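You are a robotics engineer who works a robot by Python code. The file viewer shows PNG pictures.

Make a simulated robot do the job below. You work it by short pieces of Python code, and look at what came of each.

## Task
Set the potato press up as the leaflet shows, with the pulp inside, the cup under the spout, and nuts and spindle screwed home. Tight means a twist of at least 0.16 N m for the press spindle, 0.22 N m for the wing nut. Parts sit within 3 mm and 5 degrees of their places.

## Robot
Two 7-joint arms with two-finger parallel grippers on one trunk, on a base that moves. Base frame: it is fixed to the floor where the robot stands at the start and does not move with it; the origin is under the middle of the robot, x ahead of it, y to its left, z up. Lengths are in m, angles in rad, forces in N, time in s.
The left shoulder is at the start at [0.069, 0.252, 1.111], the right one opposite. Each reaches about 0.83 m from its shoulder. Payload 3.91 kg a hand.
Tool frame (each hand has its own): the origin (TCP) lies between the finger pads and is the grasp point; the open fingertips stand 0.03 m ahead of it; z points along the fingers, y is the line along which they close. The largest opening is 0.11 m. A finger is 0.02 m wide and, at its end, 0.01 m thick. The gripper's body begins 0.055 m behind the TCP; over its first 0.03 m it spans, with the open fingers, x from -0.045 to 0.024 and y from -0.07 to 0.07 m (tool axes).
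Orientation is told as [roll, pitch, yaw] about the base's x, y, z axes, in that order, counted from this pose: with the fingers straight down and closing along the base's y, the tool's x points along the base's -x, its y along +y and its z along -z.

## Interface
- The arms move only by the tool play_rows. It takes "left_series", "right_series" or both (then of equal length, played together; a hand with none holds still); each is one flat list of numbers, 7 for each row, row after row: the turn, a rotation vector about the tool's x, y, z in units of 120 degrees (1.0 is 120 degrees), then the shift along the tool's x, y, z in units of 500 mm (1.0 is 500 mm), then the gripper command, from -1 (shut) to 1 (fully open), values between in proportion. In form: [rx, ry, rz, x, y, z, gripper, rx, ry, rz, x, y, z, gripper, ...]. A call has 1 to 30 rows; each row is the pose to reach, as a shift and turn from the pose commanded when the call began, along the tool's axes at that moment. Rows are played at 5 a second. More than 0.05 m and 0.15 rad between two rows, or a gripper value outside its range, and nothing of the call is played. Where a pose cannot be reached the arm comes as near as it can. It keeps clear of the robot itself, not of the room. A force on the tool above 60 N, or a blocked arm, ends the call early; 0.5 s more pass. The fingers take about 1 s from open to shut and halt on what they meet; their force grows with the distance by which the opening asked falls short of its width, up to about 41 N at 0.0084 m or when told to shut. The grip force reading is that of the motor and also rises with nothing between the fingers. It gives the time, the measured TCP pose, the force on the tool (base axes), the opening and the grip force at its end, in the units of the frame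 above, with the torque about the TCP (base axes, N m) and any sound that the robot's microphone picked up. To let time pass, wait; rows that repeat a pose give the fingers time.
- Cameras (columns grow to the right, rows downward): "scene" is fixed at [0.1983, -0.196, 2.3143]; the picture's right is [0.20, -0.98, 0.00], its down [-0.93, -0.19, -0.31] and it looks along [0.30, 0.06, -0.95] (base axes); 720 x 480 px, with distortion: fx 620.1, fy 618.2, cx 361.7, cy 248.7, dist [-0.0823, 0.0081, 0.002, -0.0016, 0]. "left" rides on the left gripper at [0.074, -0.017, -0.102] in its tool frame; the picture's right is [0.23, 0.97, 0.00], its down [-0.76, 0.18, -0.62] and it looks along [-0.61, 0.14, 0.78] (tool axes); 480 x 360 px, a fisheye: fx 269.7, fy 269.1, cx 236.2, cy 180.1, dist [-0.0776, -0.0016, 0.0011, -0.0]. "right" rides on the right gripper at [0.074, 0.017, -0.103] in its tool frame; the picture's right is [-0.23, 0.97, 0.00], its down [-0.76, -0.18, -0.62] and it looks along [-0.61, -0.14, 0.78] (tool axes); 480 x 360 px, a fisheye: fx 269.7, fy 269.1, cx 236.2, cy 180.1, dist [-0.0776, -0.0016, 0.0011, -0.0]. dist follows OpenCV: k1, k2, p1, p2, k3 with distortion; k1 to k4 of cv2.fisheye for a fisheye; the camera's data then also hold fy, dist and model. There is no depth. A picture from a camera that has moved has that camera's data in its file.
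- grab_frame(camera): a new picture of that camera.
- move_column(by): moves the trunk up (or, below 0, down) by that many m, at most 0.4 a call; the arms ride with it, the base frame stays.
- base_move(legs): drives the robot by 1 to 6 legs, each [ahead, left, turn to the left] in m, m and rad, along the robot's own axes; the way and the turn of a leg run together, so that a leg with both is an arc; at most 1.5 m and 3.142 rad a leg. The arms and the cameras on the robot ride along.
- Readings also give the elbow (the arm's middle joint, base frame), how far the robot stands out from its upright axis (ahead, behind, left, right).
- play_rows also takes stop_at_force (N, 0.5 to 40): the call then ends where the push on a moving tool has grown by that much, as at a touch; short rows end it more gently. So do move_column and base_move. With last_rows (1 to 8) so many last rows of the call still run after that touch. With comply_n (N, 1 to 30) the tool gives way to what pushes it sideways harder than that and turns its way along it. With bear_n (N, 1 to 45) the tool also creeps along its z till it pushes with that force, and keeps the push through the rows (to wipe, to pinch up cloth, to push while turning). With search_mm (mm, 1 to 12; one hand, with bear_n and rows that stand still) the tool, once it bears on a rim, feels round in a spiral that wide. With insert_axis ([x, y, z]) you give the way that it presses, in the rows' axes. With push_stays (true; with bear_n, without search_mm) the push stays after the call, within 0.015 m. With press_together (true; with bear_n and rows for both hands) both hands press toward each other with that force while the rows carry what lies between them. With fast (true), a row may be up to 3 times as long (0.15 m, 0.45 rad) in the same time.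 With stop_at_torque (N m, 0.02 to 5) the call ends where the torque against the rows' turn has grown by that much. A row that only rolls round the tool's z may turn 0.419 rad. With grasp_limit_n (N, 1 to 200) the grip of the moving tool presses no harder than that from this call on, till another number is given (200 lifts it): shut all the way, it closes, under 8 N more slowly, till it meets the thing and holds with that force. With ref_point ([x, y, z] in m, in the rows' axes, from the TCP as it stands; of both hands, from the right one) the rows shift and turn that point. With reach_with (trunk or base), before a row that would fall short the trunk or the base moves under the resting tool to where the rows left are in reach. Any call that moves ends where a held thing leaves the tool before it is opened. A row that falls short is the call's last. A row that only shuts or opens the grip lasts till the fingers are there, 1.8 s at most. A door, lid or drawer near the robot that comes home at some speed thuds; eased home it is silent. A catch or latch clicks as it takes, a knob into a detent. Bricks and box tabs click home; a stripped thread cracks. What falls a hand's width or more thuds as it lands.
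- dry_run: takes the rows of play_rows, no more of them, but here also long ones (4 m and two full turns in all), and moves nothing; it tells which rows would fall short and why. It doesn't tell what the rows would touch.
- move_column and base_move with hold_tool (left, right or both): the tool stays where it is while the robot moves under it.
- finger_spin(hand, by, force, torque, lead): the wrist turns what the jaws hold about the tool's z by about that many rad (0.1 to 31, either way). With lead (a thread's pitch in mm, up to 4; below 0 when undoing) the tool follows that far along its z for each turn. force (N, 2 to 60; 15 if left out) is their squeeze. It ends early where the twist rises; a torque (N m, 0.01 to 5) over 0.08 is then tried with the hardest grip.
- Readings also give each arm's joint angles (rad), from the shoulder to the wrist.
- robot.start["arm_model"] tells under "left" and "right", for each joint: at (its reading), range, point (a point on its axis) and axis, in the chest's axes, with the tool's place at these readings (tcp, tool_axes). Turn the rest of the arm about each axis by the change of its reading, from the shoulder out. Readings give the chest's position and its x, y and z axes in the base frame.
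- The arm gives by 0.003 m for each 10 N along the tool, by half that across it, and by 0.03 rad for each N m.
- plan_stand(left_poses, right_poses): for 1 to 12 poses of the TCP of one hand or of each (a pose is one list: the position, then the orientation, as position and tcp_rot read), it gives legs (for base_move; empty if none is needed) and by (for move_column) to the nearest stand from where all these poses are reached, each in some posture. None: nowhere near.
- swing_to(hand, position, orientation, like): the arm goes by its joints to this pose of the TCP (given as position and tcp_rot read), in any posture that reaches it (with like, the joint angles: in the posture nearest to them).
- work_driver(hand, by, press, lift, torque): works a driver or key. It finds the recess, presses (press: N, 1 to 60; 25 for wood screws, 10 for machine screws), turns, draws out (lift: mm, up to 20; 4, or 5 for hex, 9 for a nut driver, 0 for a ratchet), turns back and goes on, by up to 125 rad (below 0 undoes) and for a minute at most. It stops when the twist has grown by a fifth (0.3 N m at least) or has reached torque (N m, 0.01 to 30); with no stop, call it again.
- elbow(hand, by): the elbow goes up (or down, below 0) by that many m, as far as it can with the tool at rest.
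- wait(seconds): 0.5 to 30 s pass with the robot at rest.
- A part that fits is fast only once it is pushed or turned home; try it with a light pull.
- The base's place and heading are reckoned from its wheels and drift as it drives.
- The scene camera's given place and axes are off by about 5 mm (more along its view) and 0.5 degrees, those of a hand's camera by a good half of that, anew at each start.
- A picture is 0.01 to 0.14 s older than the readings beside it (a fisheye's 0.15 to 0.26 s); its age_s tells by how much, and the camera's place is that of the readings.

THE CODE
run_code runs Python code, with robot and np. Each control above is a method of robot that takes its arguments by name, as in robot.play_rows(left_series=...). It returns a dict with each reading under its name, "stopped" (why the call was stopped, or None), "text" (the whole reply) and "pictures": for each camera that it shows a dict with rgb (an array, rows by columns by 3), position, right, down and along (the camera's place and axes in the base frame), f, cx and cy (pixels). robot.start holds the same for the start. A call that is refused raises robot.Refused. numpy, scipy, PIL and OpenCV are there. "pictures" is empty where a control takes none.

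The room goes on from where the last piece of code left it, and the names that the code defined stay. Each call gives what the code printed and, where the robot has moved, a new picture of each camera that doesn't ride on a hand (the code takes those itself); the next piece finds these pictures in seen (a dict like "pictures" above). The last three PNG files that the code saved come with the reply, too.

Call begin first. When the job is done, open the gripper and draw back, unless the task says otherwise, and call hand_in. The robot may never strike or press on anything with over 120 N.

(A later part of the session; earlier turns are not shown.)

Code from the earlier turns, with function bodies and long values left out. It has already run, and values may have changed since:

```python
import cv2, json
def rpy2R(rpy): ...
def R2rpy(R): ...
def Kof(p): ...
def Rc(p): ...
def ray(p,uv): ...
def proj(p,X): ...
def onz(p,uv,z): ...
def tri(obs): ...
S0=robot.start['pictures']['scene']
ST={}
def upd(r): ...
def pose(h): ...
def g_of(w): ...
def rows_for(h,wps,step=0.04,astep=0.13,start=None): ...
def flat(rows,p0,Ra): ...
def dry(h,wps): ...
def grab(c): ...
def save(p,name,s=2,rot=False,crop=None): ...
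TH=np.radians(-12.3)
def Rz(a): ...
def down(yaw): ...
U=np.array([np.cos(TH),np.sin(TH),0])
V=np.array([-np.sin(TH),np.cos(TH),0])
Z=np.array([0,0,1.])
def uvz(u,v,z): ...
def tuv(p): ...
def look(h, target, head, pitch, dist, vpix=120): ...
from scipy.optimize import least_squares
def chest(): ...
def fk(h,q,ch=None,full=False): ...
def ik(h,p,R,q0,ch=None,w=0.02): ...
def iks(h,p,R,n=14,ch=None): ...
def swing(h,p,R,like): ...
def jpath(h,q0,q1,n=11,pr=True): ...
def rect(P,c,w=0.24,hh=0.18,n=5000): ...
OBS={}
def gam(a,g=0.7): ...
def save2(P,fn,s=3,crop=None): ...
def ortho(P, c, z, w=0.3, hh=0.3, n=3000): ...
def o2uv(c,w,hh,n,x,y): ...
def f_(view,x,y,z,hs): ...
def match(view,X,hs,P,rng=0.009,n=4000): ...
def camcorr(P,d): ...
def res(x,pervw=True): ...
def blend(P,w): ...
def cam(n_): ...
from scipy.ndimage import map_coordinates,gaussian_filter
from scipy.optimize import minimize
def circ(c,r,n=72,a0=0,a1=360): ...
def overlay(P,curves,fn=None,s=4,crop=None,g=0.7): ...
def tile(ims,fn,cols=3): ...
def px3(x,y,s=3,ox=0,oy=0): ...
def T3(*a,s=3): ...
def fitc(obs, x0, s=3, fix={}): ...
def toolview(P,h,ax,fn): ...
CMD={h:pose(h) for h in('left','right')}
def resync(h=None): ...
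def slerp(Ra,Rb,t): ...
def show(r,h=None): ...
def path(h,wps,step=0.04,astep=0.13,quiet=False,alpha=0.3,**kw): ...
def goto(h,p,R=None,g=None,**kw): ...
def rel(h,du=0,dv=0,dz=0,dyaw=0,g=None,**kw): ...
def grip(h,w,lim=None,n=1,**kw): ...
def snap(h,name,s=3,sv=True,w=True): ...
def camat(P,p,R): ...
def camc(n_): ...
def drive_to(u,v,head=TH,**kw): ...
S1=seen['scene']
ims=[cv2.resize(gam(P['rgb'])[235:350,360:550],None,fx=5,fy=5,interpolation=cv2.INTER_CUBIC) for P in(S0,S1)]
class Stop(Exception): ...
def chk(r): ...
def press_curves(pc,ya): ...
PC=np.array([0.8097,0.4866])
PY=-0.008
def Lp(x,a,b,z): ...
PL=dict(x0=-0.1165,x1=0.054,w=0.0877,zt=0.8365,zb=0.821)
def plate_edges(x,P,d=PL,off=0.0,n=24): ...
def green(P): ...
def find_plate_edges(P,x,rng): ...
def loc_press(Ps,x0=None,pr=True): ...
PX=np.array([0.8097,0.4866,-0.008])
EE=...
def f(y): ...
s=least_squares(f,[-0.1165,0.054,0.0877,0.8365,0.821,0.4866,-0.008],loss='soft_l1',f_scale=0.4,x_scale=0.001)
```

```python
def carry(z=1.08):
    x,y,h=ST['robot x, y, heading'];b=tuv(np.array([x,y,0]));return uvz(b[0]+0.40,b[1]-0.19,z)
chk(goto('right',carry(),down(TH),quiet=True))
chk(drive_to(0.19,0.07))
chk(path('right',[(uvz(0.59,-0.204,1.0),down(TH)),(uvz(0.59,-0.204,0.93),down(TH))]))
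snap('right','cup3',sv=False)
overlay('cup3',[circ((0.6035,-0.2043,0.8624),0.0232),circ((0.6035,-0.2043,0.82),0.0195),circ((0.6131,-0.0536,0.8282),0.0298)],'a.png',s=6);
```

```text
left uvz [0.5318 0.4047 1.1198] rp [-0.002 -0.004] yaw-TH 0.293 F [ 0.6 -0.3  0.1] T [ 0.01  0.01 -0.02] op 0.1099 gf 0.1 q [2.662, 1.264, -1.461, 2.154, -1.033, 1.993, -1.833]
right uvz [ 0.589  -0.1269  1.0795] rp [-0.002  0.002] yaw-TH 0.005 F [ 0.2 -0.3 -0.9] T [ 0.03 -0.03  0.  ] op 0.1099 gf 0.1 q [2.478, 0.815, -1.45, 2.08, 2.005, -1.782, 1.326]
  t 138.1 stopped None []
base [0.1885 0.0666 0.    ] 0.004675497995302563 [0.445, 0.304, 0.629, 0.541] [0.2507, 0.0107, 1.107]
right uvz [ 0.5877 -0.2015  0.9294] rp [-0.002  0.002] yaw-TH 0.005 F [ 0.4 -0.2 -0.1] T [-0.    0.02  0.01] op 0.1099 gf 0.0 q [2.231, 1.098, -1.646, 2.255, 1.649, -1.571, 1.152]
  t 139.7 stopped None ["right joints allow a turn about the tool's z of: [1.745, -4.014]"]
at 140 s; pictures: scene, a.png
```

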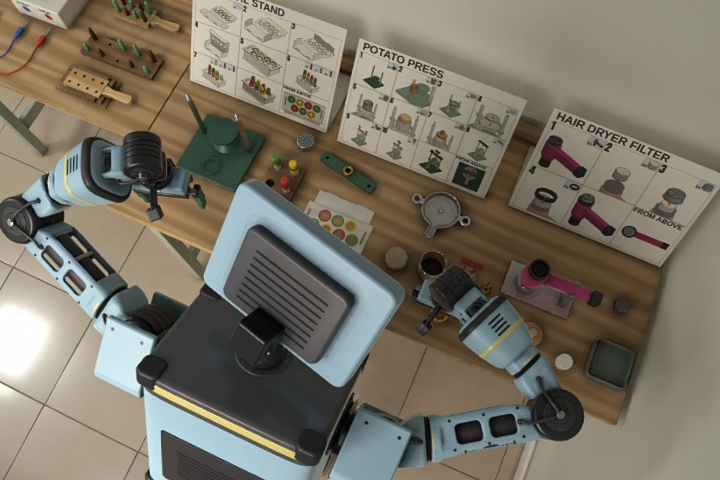

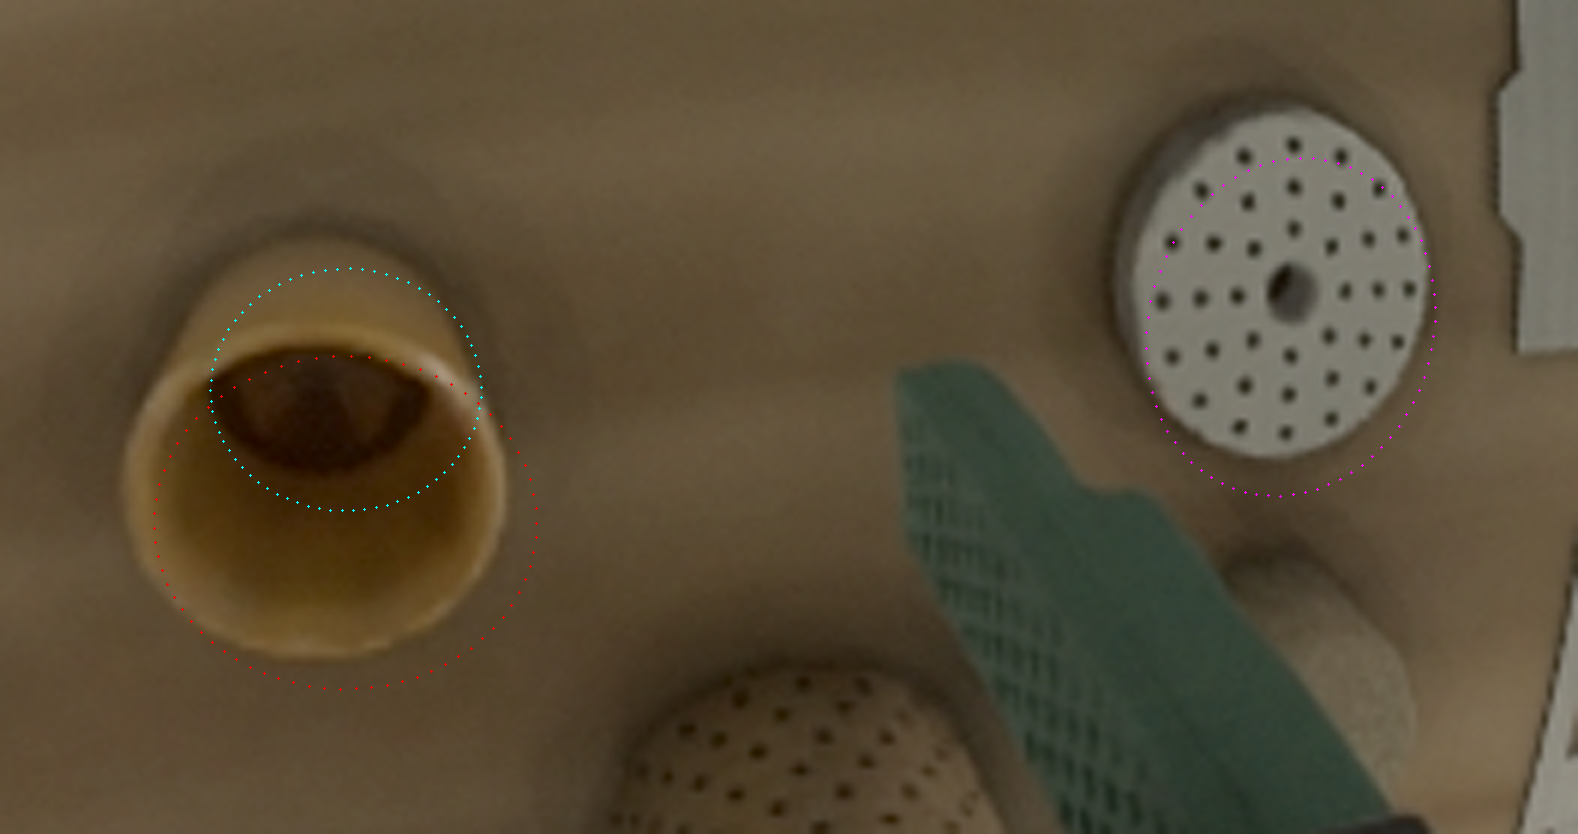

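```python
def labimg(P,sg=0.5):
    L=cv2.cvtColor(gam(P['rgb']).astype(np.float32)/255,cv2.COLOR_RGB2LAB).astype(float);return [gaussian_filter(L[...,k],sg) for k in range(3)]
def escore(P,Lb,c,r,arcs,sign=0,dr=0.0006):
    tot=[]
    for a0,a1 in arcs:
        n=max(6,int((a1-a0)/5));a=proj(P,circ(c,r-dr,n,a0,a1));b=proj(P,circ(c,r+dr,n,a0,a1))
        d=np.array([map_coordinates(L,a[:,::-1].T,order=1,mode='nearest')-map_coordinates(L,b[:,::-1].T,order=1,mode='nearest') for L in Lb])
        g=np.linalg.norm(d,axis=0) if sign==0 else np.maximum(sign*d[0],0)
        tot.append(np.sqrt(g+0.3))
    return np.concatenate(tot).mean()
def fit_circle(P,c,r,arcs=[(0,360)],rng=0.008,sign=0,fr=False,pr=True,dr=0.0006):
    P=cam(P);Lb=labimg(P);best=(-1,None)
    for du in np.arange(-rng,rng+1e-9,0.001):
        for dv in np.arange(-rng,rng+1e-9,0.001):
            s=escore(P,Lb,(c[0]+du,c[1]+dv,c[2]),r,arcs,sign,0.001)
            if s>best[0]: best=(s,(c[0]+du,c[1]+dv))
    x0=np.array(list(best[1])+([r] if fr else []))*1000
    o=minimize(lambda x:-escore(P,Lb,(x[0]/1000,x[1]/1000,c[2]),x[2]/1000 if fr else r,arcs,sign,dr),x0,method='Nelder-Mead',options=dict(initial_simplex=np.vstack([x0,x0+0.5*np.eye(len(x0))]),xatol=0.02))
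    x=o.x/1000;out=np.array([x[0],x[1],c[2]])
    if pr: print('circle',out,'r',round(x[2] if fr else r,4),'score %.2f'%-o.fun)
    return out
Pc=camc('cup3')
cc=fit_circle(Pc,(0.599,-0.208,0.8624),0.0232,[(-110,110)],fr=True,rng=0.004)
overlay(Pc,[circ(cc,0.0232)],'a.png',s=6)
chk(goto('right',uvz(cc[0],cc[1],0.93),down(TH),g=g_of(0.07),quiet=True,alpha=0))
chk(goto('right',uvz(cc[0],cc[1],0.858),down(TH),step=0.015,alpha=0))
grip('right',0,lim=25,n=3)
snap('right','cup4')
chk(rel('right',dz=0.006,step=0.002))
snap('right','cup5');show(ST|{'text':''},'right')
```

```text
circle [ 0.5993 -0.209   0.8624] r 0.023 score 2.85
right uvz [ 0.5992 -0.2094  0.8577] rp [0. 0.] yaw-TH -0.004 F [ 0.2 -0.3 -0.5] T [-0.02  0.03  0.02] op 0.0712 gf 0.0 q [2.07, 1.098, -1.707, 2.206, 1.466, -1.45, 1.121]
  t 142.8 stopped None ["right joints allow a turn about the tool's z of: [1.745, -4.014]"]
right uvz [ 0.5991 -0.209   0.8581] rp [0. 0.] yaw-TH -0.004 F [-0.3 -0.8  0.4] T [-0.01  0.01  0.01] op 0.0437 gf 22.8 q [2.07, 1.098, -1.705, 2.206, 1.468, -1.452, 1.122]
  t 144.5 stopped None ["right joints allow a turn about the tool's z of: [1.745, -4.014]"]
right uvz [ 0.5984 -0.2095  0.8637] rp [0. 0.] yaw-TH -0.004 F [ 0.6 -0.2 -0.6] T [-0.01 -0.    0.01] op 0.0437 gf 22.7 q [2.08, 1.1, -1.695, 2.21, 1.484, -1.464, 1.121]
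  t 146.1 stopped None ["right joints allow a turn about the tool's z of: [1.745, -4.014]"]
right uvz [ 0.5983 -0.2096  0.8637] rp [0. 0.] yaw-TH -0.004 F [ 0.5 -0.6 -0.3] T [-0.03 -0.04 -0.01] op 0.0437 gf 23.4 q [2.08, 1.1, -1.695, 2.21, 1.484, -1.466, 1.121]
  t 146.6 stopped None ['']
at 147 s; pictures: scene, a.png, cup4.png, cup5.png
```

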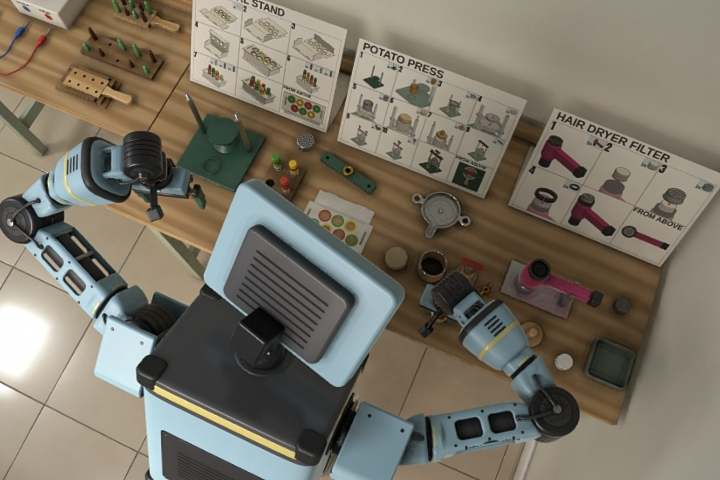

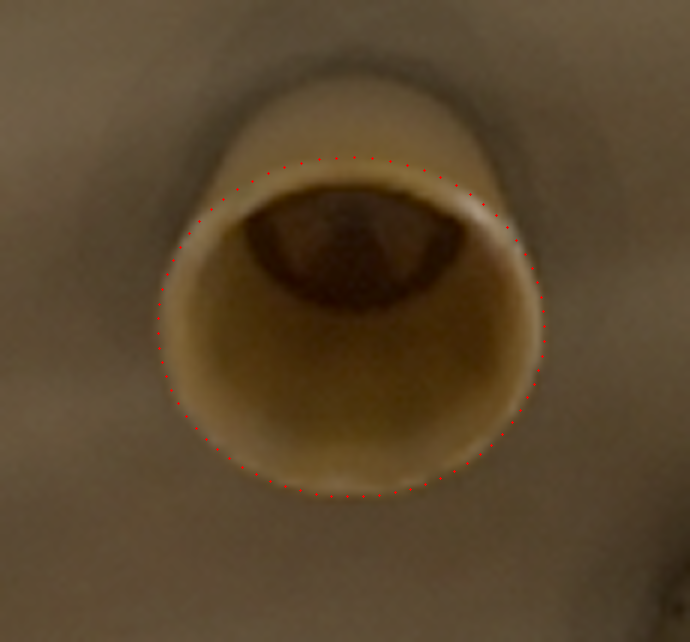

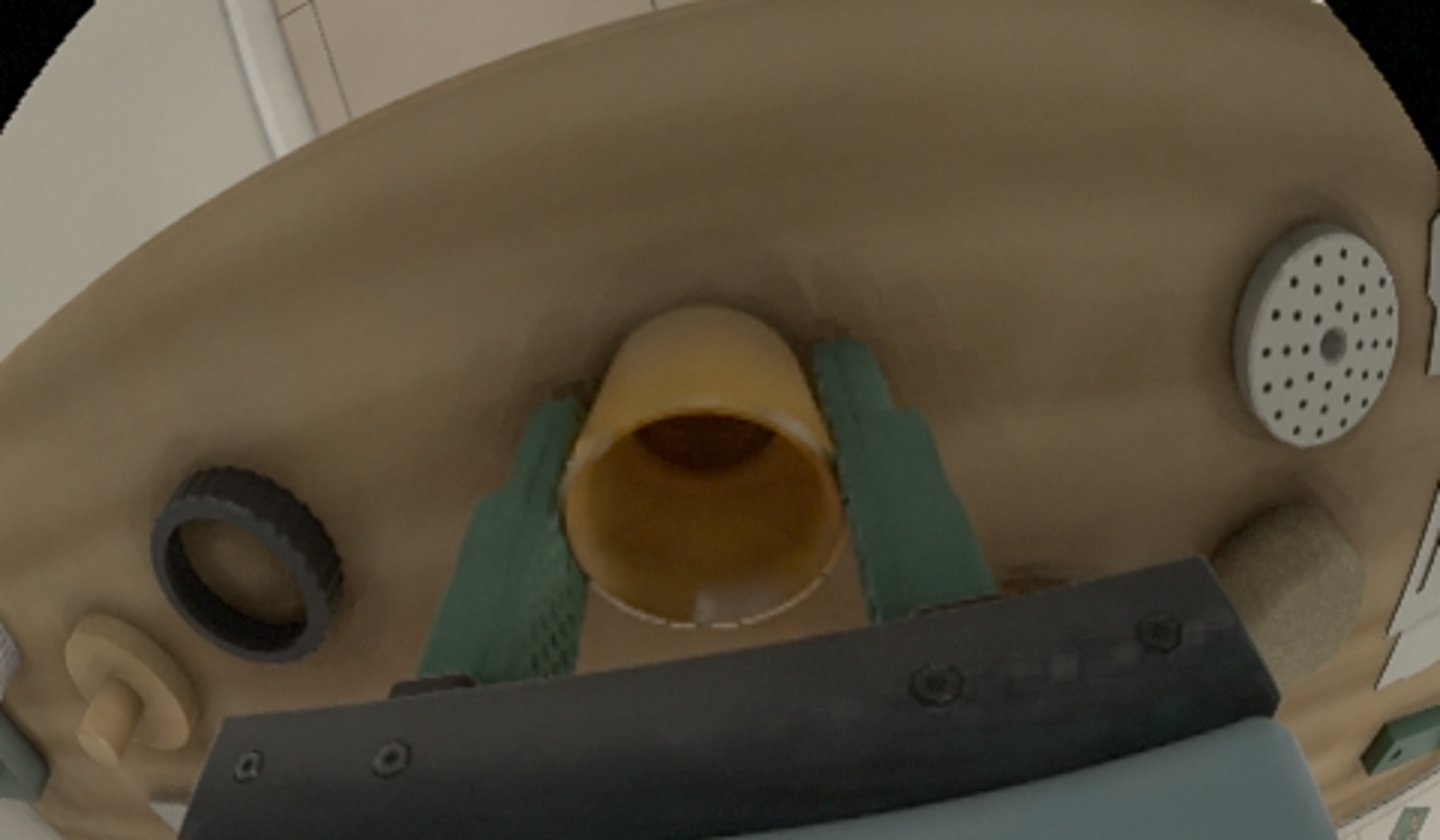

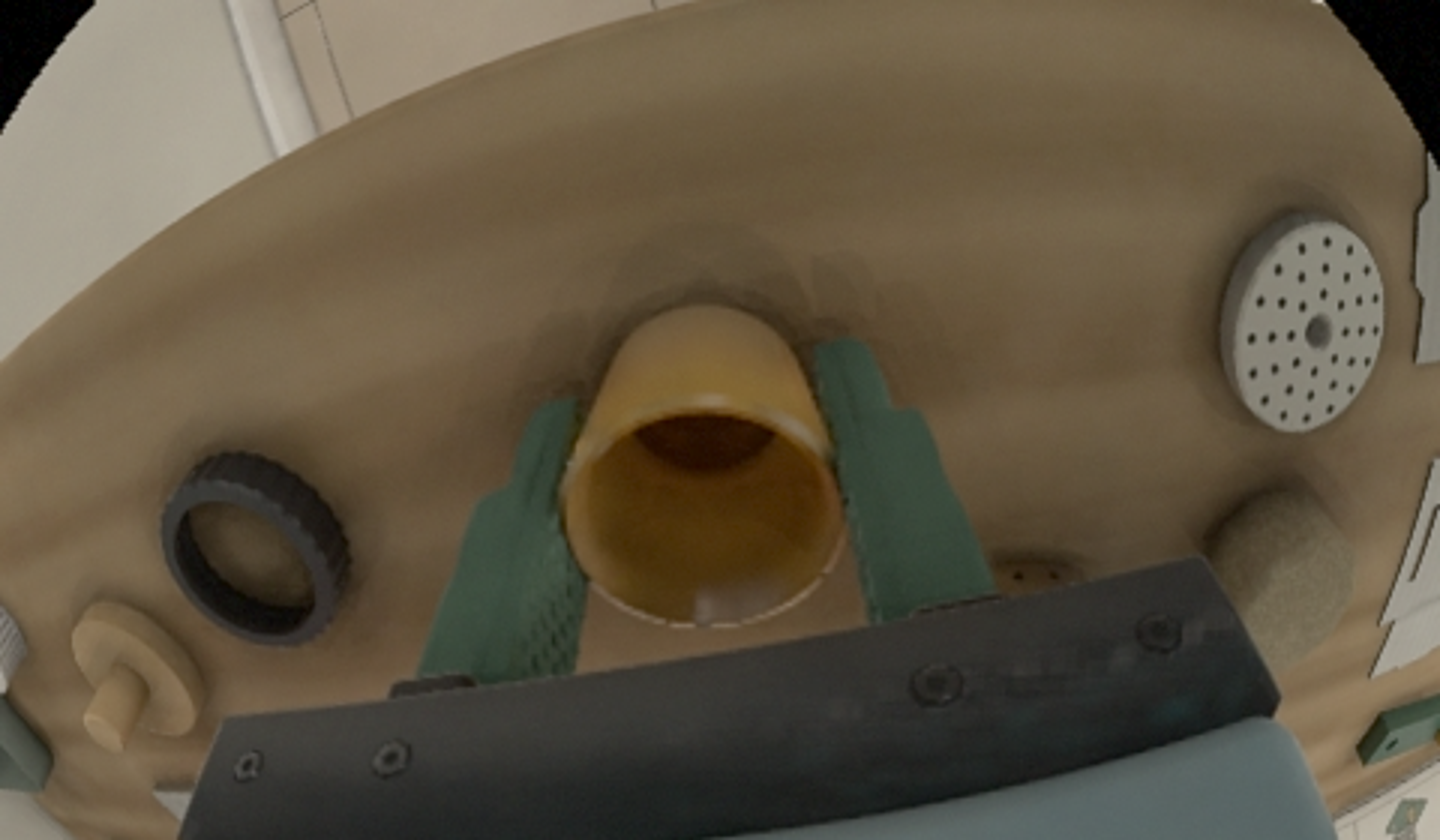

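```python
def inhand(P): 
    P=OBS[P] if isinstance(P,str) else P
    return camat(P,uvz(0,0,0),down(TH))
c0=fit_circle(inhand('cup4'),(0,0,0.0044),0.023,[(-70,70)],rng=0.003)
for k,dz in enumerate([0.015,0.03,0.04]):
    chk(rel('right',dz=dz,step=0.005+0.005*k,quiet=True));snap('right','t',sv=False)
    c1=fit_circle(inhand('t'),(0,0,0.0044),0.023,[(-70,70)],rng=0.003);print(ST['right_opening'],ST['right_contact_force'])
    if np.linalg.norm(c1-c0)>0.001: break
save2(OBS['t'],'a.png')
```

```text
circle [-0.0021  0.0004  0.0044] r 0.023 score 2.93
circle [-0.0022  0.0002  0.0044] r 0.023 score 3.17
0.0437 [0.6, 0.3, -1.7]
circle [-0.0022  0.      0.0044] r 0.023 score 3.08
0.0437 [-0.3, -1.4, -1.2]
circle [-0.0021  0.0005  0.0044] r 0.023 score 2.71
0.0437 [0.6, -0.3, -0.7]
at 151 s; pictures: scene, a.png
```

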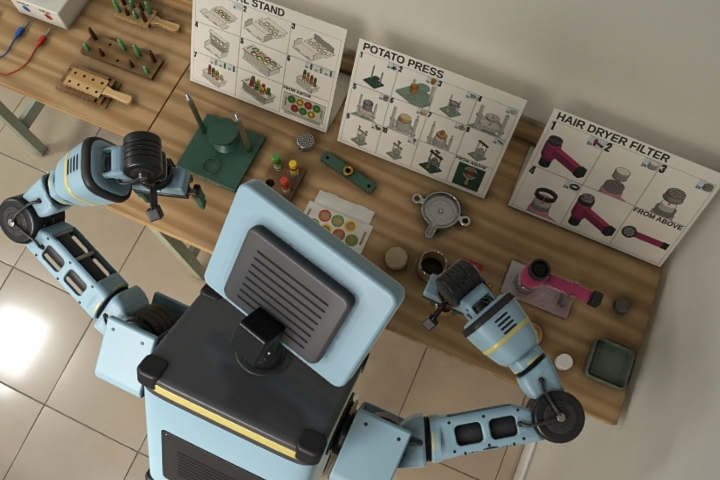

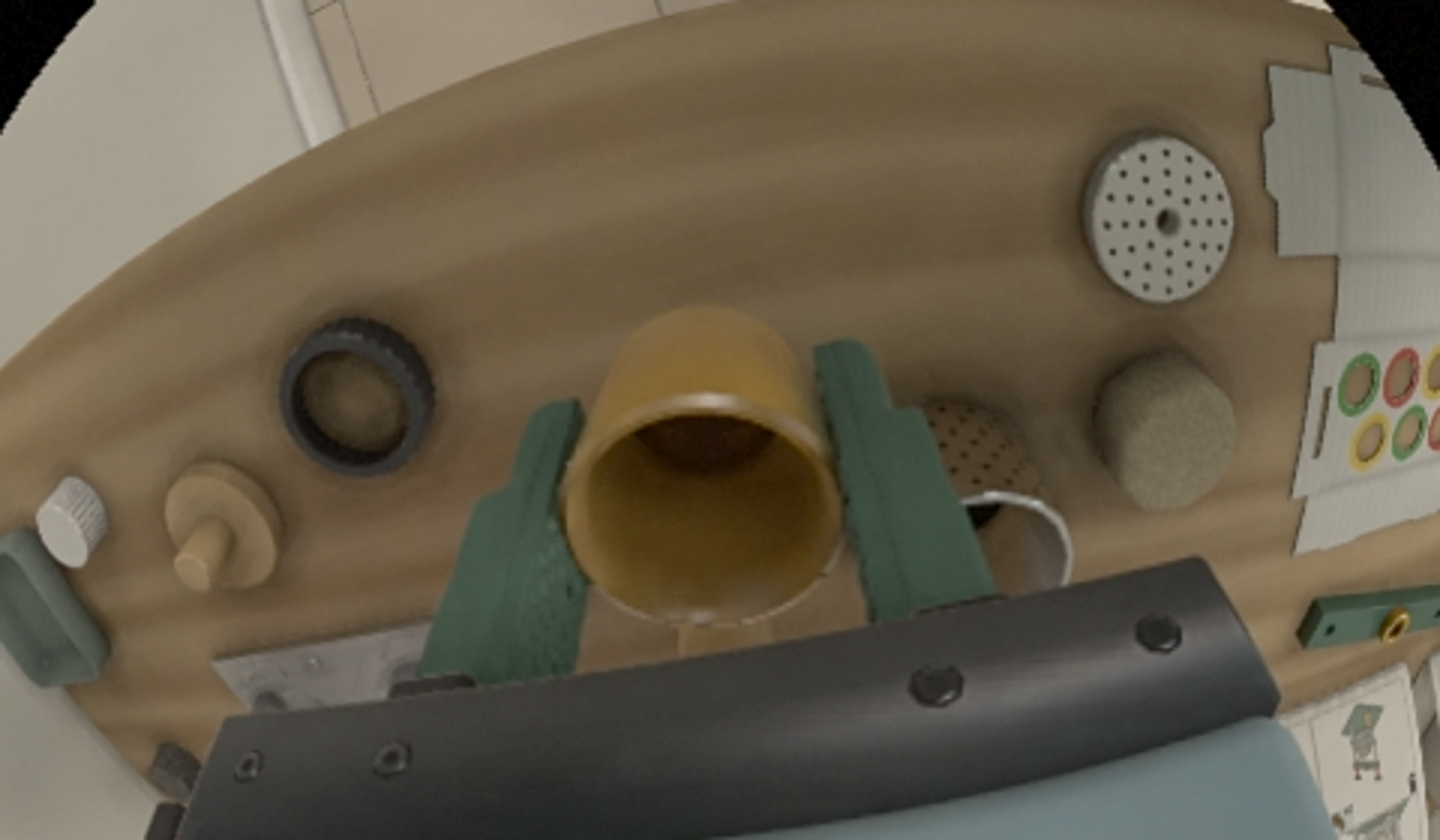

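```python
chk(goto('right',carry(0.99)-0.01*U,down(TH),step=0.02))
chk(drive_to(0.19,0.58))
chk(goto('right',uvz(0.70,0.425,0.97),down(TH),step=0.02))
snap('right','q3')
x,E=loc_press([camc('q3')])
overlay(camc('q3'),press_curves(x[:2],x[2]),'a.png',s=5,crop=(200,60,440,240));
```

```text
right uvz [ 0.5782 -0.1225  0.9905] rp [0. 0.] yaw-TH -0.003 F [-0.6 -0.6 -0.9] T [ 0.01 -0.01  0.01] op 0.0437 gf 23.3 q [2.325, 0.853, -1.522, 2.232, 1.822, -1.651, 1.398]
  t 152.4 stopped None ["right joints allow a turn about the tool's z of: [1.571, -4.363]"]
left uvz [0.5309 0.9193 1.1202] rp [-0.005 -0.004] yaw-TH 0.300 F [0.2 1.  0.6] T [ 0.01 -0.01  0.01] op 0.1099 gf 0.1 q [2.672, 1.26, -1.457, 2.147, -1.026, 2.0, -1.831]
right uvz [0.5814 0.3916 0.9909] rp [-0.003  0.   ] yaw-TH 0.002 F [ 0.2  0.5 -1.2] T [0.   0.   0.02] op 0.0437 gf 23.2 q [2.325, 0.853, -1.522, 2.231, 1.822, -1.653, 1.396]
  t 157.2 stopped None []
base [0.1934 0.5757 0.    ] 0.007675497995302566 [0.435, 0.304, 0.63, 0.547] [0.3624, 0.5107, 1.1038]
right uvz [0.7006 0.4247 0.9702] rp [-0.003  0.   ] yaw-TH 0.004 F [ 0.   0.  -0.4] T [ 0.04 -0.02  0.  ] op 0.0437 gf 22.9 q [2.238, 0.621, -1.562, 1.766, 1.7, -1.639, 1.154]
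  t 159.0 stopped None ["right joints allow a turn about the tool's z of: [1.92, -4.014]"]
press [ 0.8021  0.4911 -0.0083] n per side [[16, 5, 4, 19]] med res 0.28
at 159 s; pictures: scene, q3.png, a.png
```

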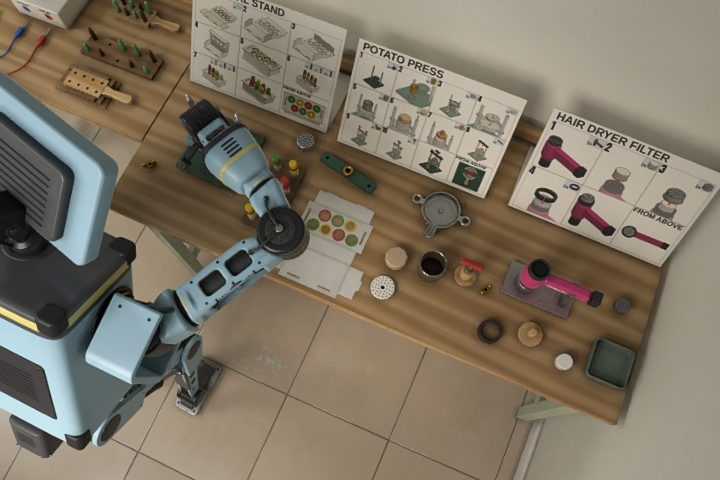

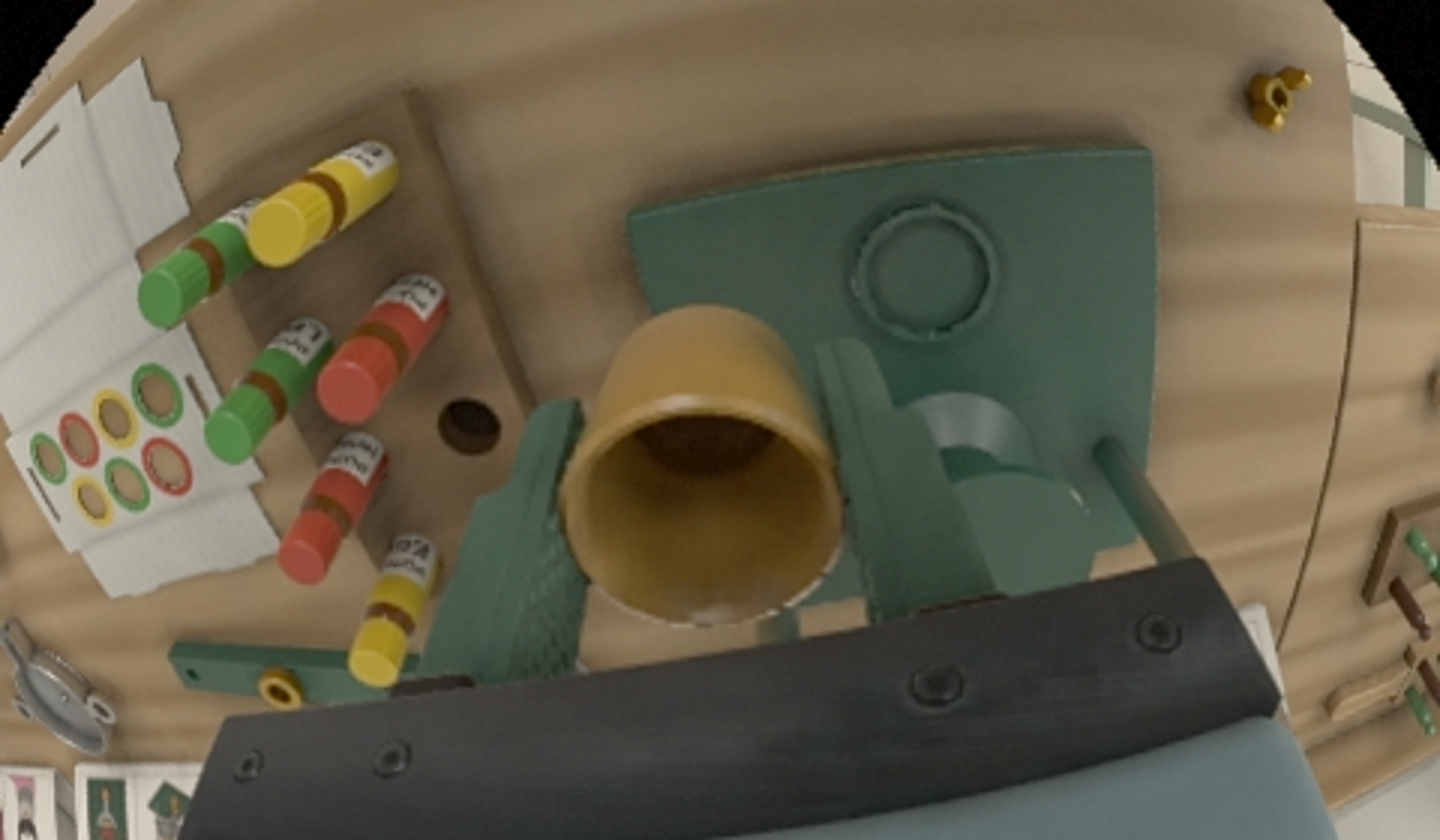

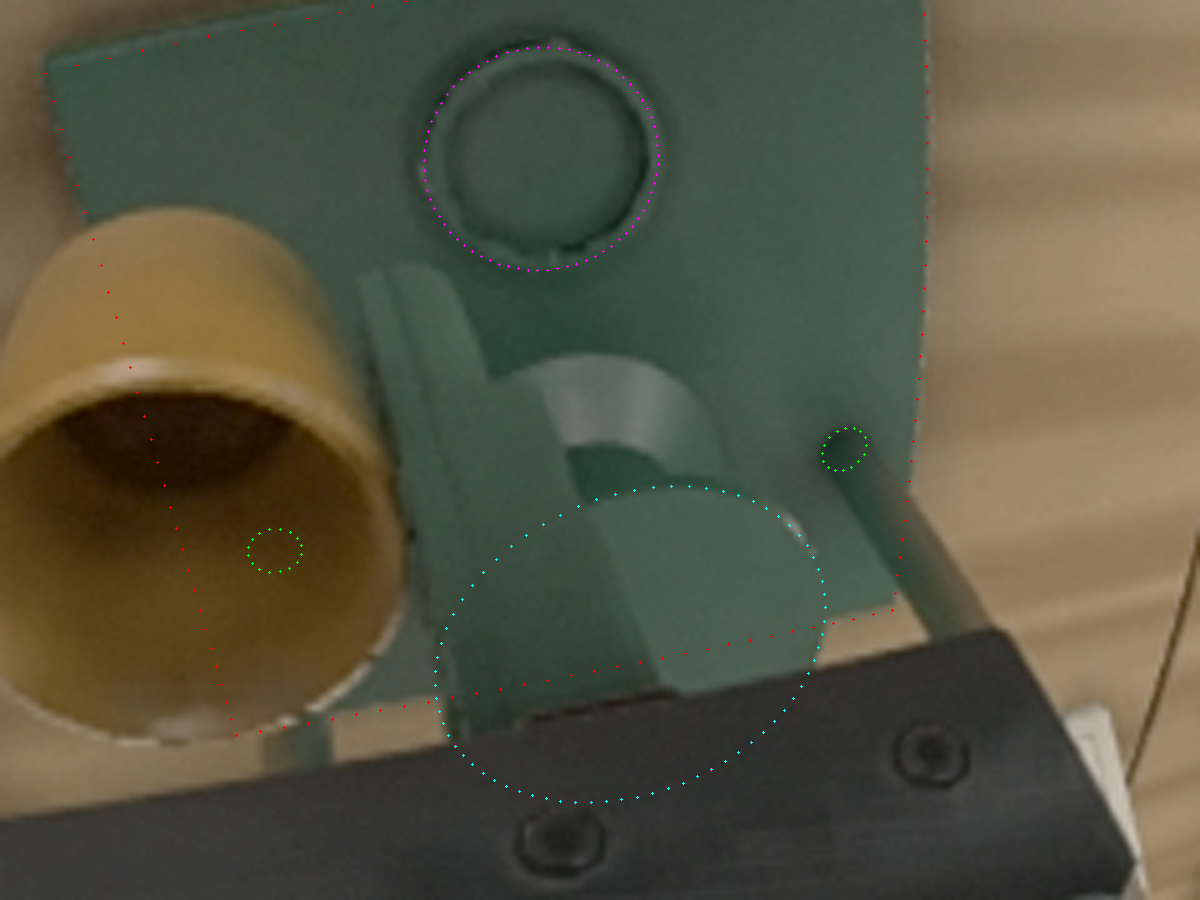

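```python
PX=x.copy()
rc=fit_circle(camc('q3'),(0.7211,0.4918,0.839),0.0245,rng=0.002,sign=1,fr=True)
rc2=fit_circle(camc('q3'),(0.7211,0.4918,0.839),0.0213,rng=0.002,sign=-1,fr=True)
cb=fit_circle(inhand('q3'),(-0.001,0,-0.0375),0.0195,[(125,235)],rng=0.002)
overlay(inhand('q3'),[circ(cb,0.0195),circ(c0,0.023)],'b.png',s=6)
tg=np.array([0.7211,0.4918])+np.array([0.0012,-0.0003])
chk(goto('right',uvz(tg[0],tg[1],0.94),down(TH),step=0.02,alpha=0,quiet=True))
chk(goto('right',uvz(tg[0],tg[1],0.884),down(TH),step=0.012,alpha=0))
snap('right','q4',sv=False)
overlay(camc('q4'),press_curves(x[:2],x[2]),'a.png',s=5,crop=(110,50,370,240));
```

```text
circle [0.7209 0.4926 0.839 ] r 0.0236 score 2.02
circle [0.7209 0.4926 0.839 ] r 0.0206 score 2.40
circle [-0.0013  0.0006 -0.0375] r 0.0195 score 3.54
right uvz [0.7216 0.4918 0.8838] rp [-0.001  0.   ] yaw-TH 0.002 F [-0.4  0.3 -0.9] T [-0.03  0.   -0.01] op 0.0437 gf 22.7 q [2.131, 0.421, -1.658, 1.609, 1.593, -1.494, 1.192]
  t 162.0 stopped None ["right joints allow a turn about the tool's z of: [1.745, -4.189]"]
at 163 s; pictures: scene, b.png, a.png
```

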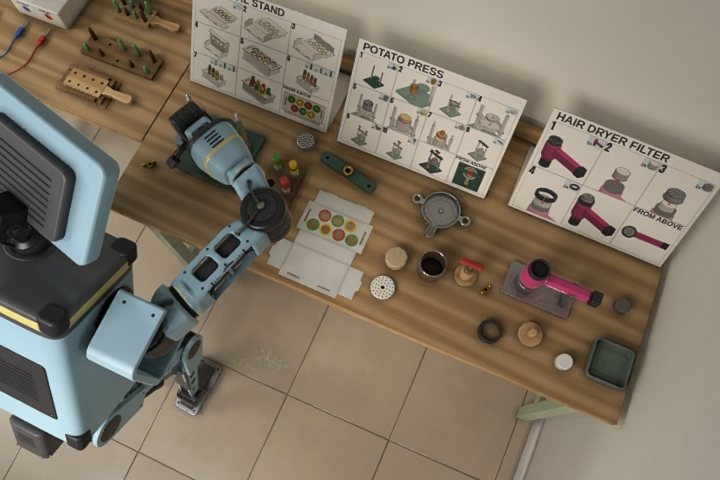

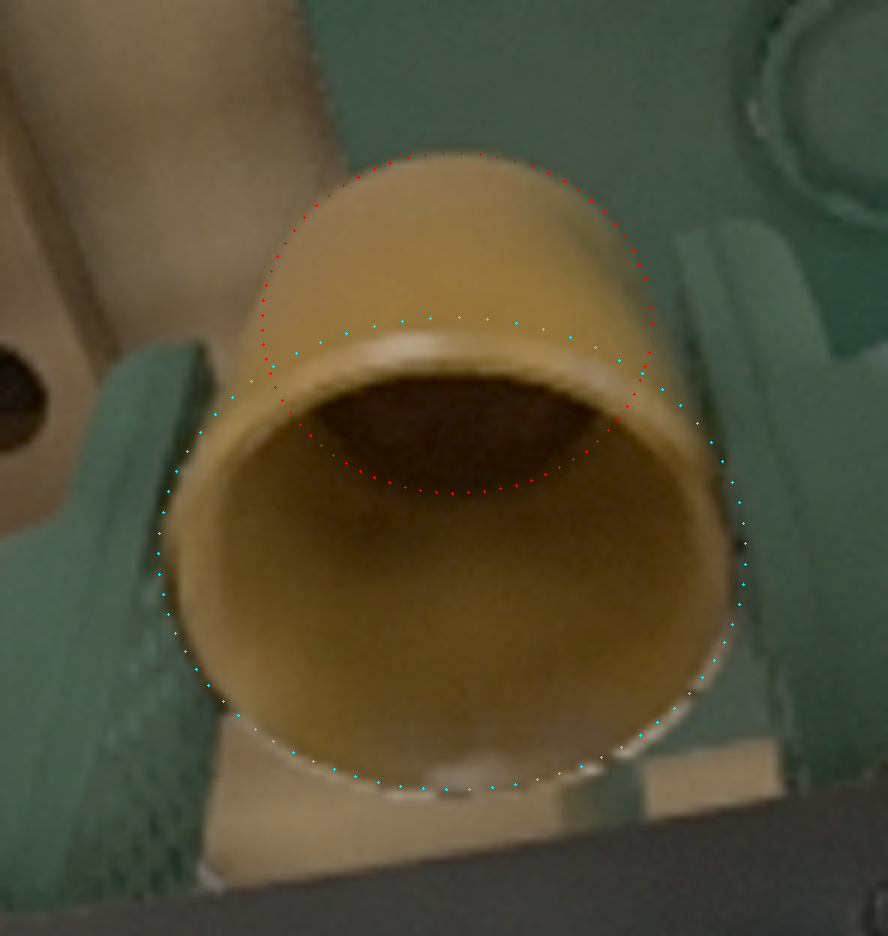

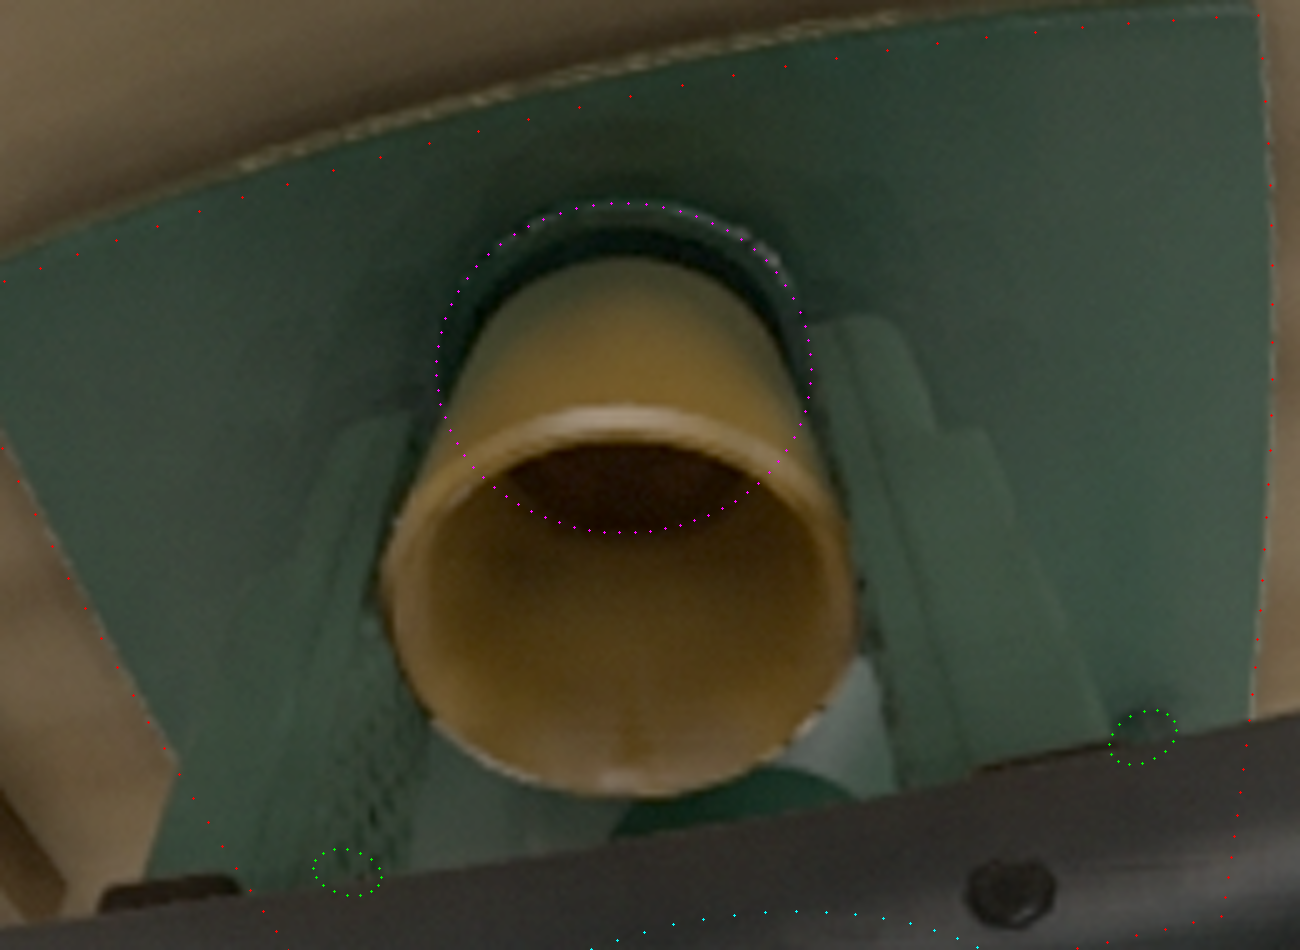

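```python
def touch(h,dz,F=3,step=0.0015,**kw):
    z0=CMD[h][0][2]
    r=rel(h,dz=dz,step=step,stop_at_force=F,**kw)
    return r
rel('right',dv=0.0004,quiet=True)
r=touch('right',-0.014)
snap('right','q5',sv=False);save2(OBS['q5'],'a.png',5,(110,50,370,240));show(ST|{'text':''},'right')
```

```text
right uvz [0.7225 0.4914 0.8745] rp [-0.003  0.   ] yaw-TH 0.004 F [ 0.2 -0.1  1. ] T [-0.01 -0.01  0.  ] op 0.0437 gf 22.8 q [2.114, 0.419, -1.663, 1.604, 1.578, -1.482, 1.19]
  t 165.3 stopped stopped in row 10 (right hand): the force on the tool changed by as much as was asked; the commanded pose now lies on the row's line, as far along as the tool got ["right joints allow a turn about the tool's z of: [1.745, -4.189]", "stopped in row 10 (right hand): the force on the tool changed by as much as was asked; the commanded pose now lies on the row's line, as far along as the tool got"]
right uvz [0.7225 0.4914 0.8745] rp [-0.003  0.   ] yaw-TH 0.004 F [-0.1  0.5  0.2] T [-0.03  0.    0.03] op 0.0437 gf 23.0 q [2.114, 0.419, -1.663, 1.604, 1.578, -1.482, 1.189]
  t 165.8 stopped None ['']
at 166 s; pictures: scene, a.png
```

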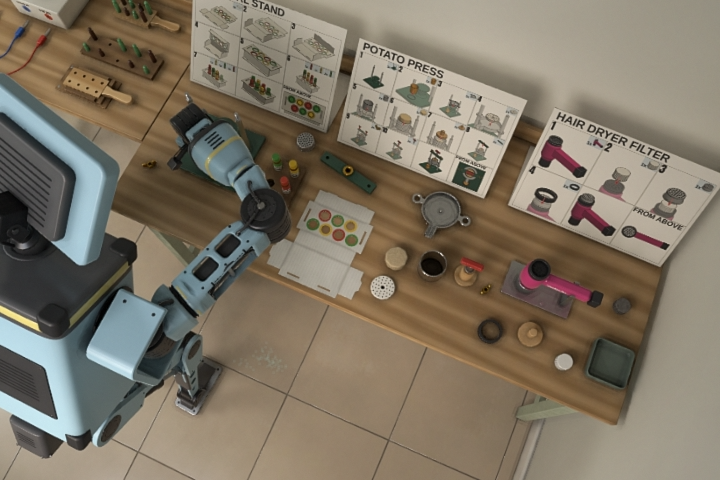

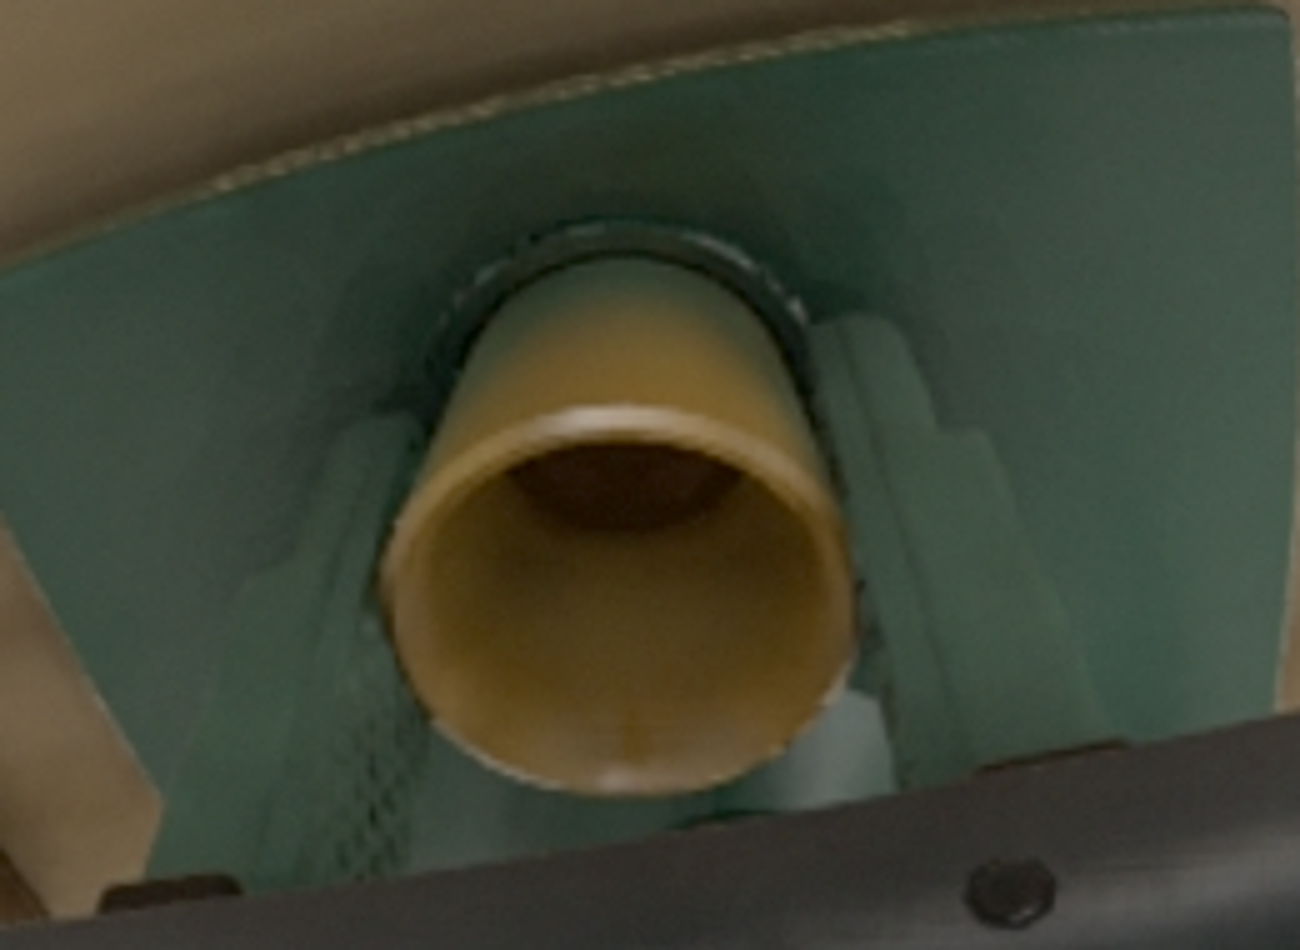

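```python
grip('right',0.07)
chk(rel('right',dz=0.07,step=0.015,quiet=True))
snap('right','q6',sv=False)
cq=fit_circle(camc('q6'),(0.721,0.492,0.8785),0.023,[(-110,110)],rng=0.003,fr=True)
overlay(camc('q6'),press_curves(PX[:2],PX[2])+[circ(cq,0.023)],'a.png',s=5,crop=(110,30,370,240));
chk(goto('right',uvz(0.68,0.44,1.07),down(TH+1.05),g=1.0,step=0.03))
snap('right','q7');
```

```text
right uvz [0.7225 0.4914 0.8745] rp [-0.003  0.   ] yaw-TH 0.004 F [-0.2 -0.1  0.5] T [ 0.01  0.02 -0.03] op 0.0697 gf 0.1 q [2.114, 0.419, -1.663, 1.604, 1.578, -1.482, 1.19]
  t 166.6 stopped None ["right joints allow a turn about the tool's z of: [1.745, -4.189]"]
circle [0.7218 0.4927 0.8785] r 0.0232 score 4.36
right uvz [0.6779 0.4396 1.0697] rp [ 0.004 -0.005] yaw-TH 1.047 F [-0.6  0.5  1. ] T [0.02 0.02 0.04] op 0.11 gf 0.0 q [2.416, 0.574, -1.471, 1.724, 1.881, -1.785, 0.157]
  t 170.8 stopped None ["right joints allow a turn about the tool's z of: [2.967, -3.142]"]
at 171 s; pictures: scene, a.png, q7.png
```

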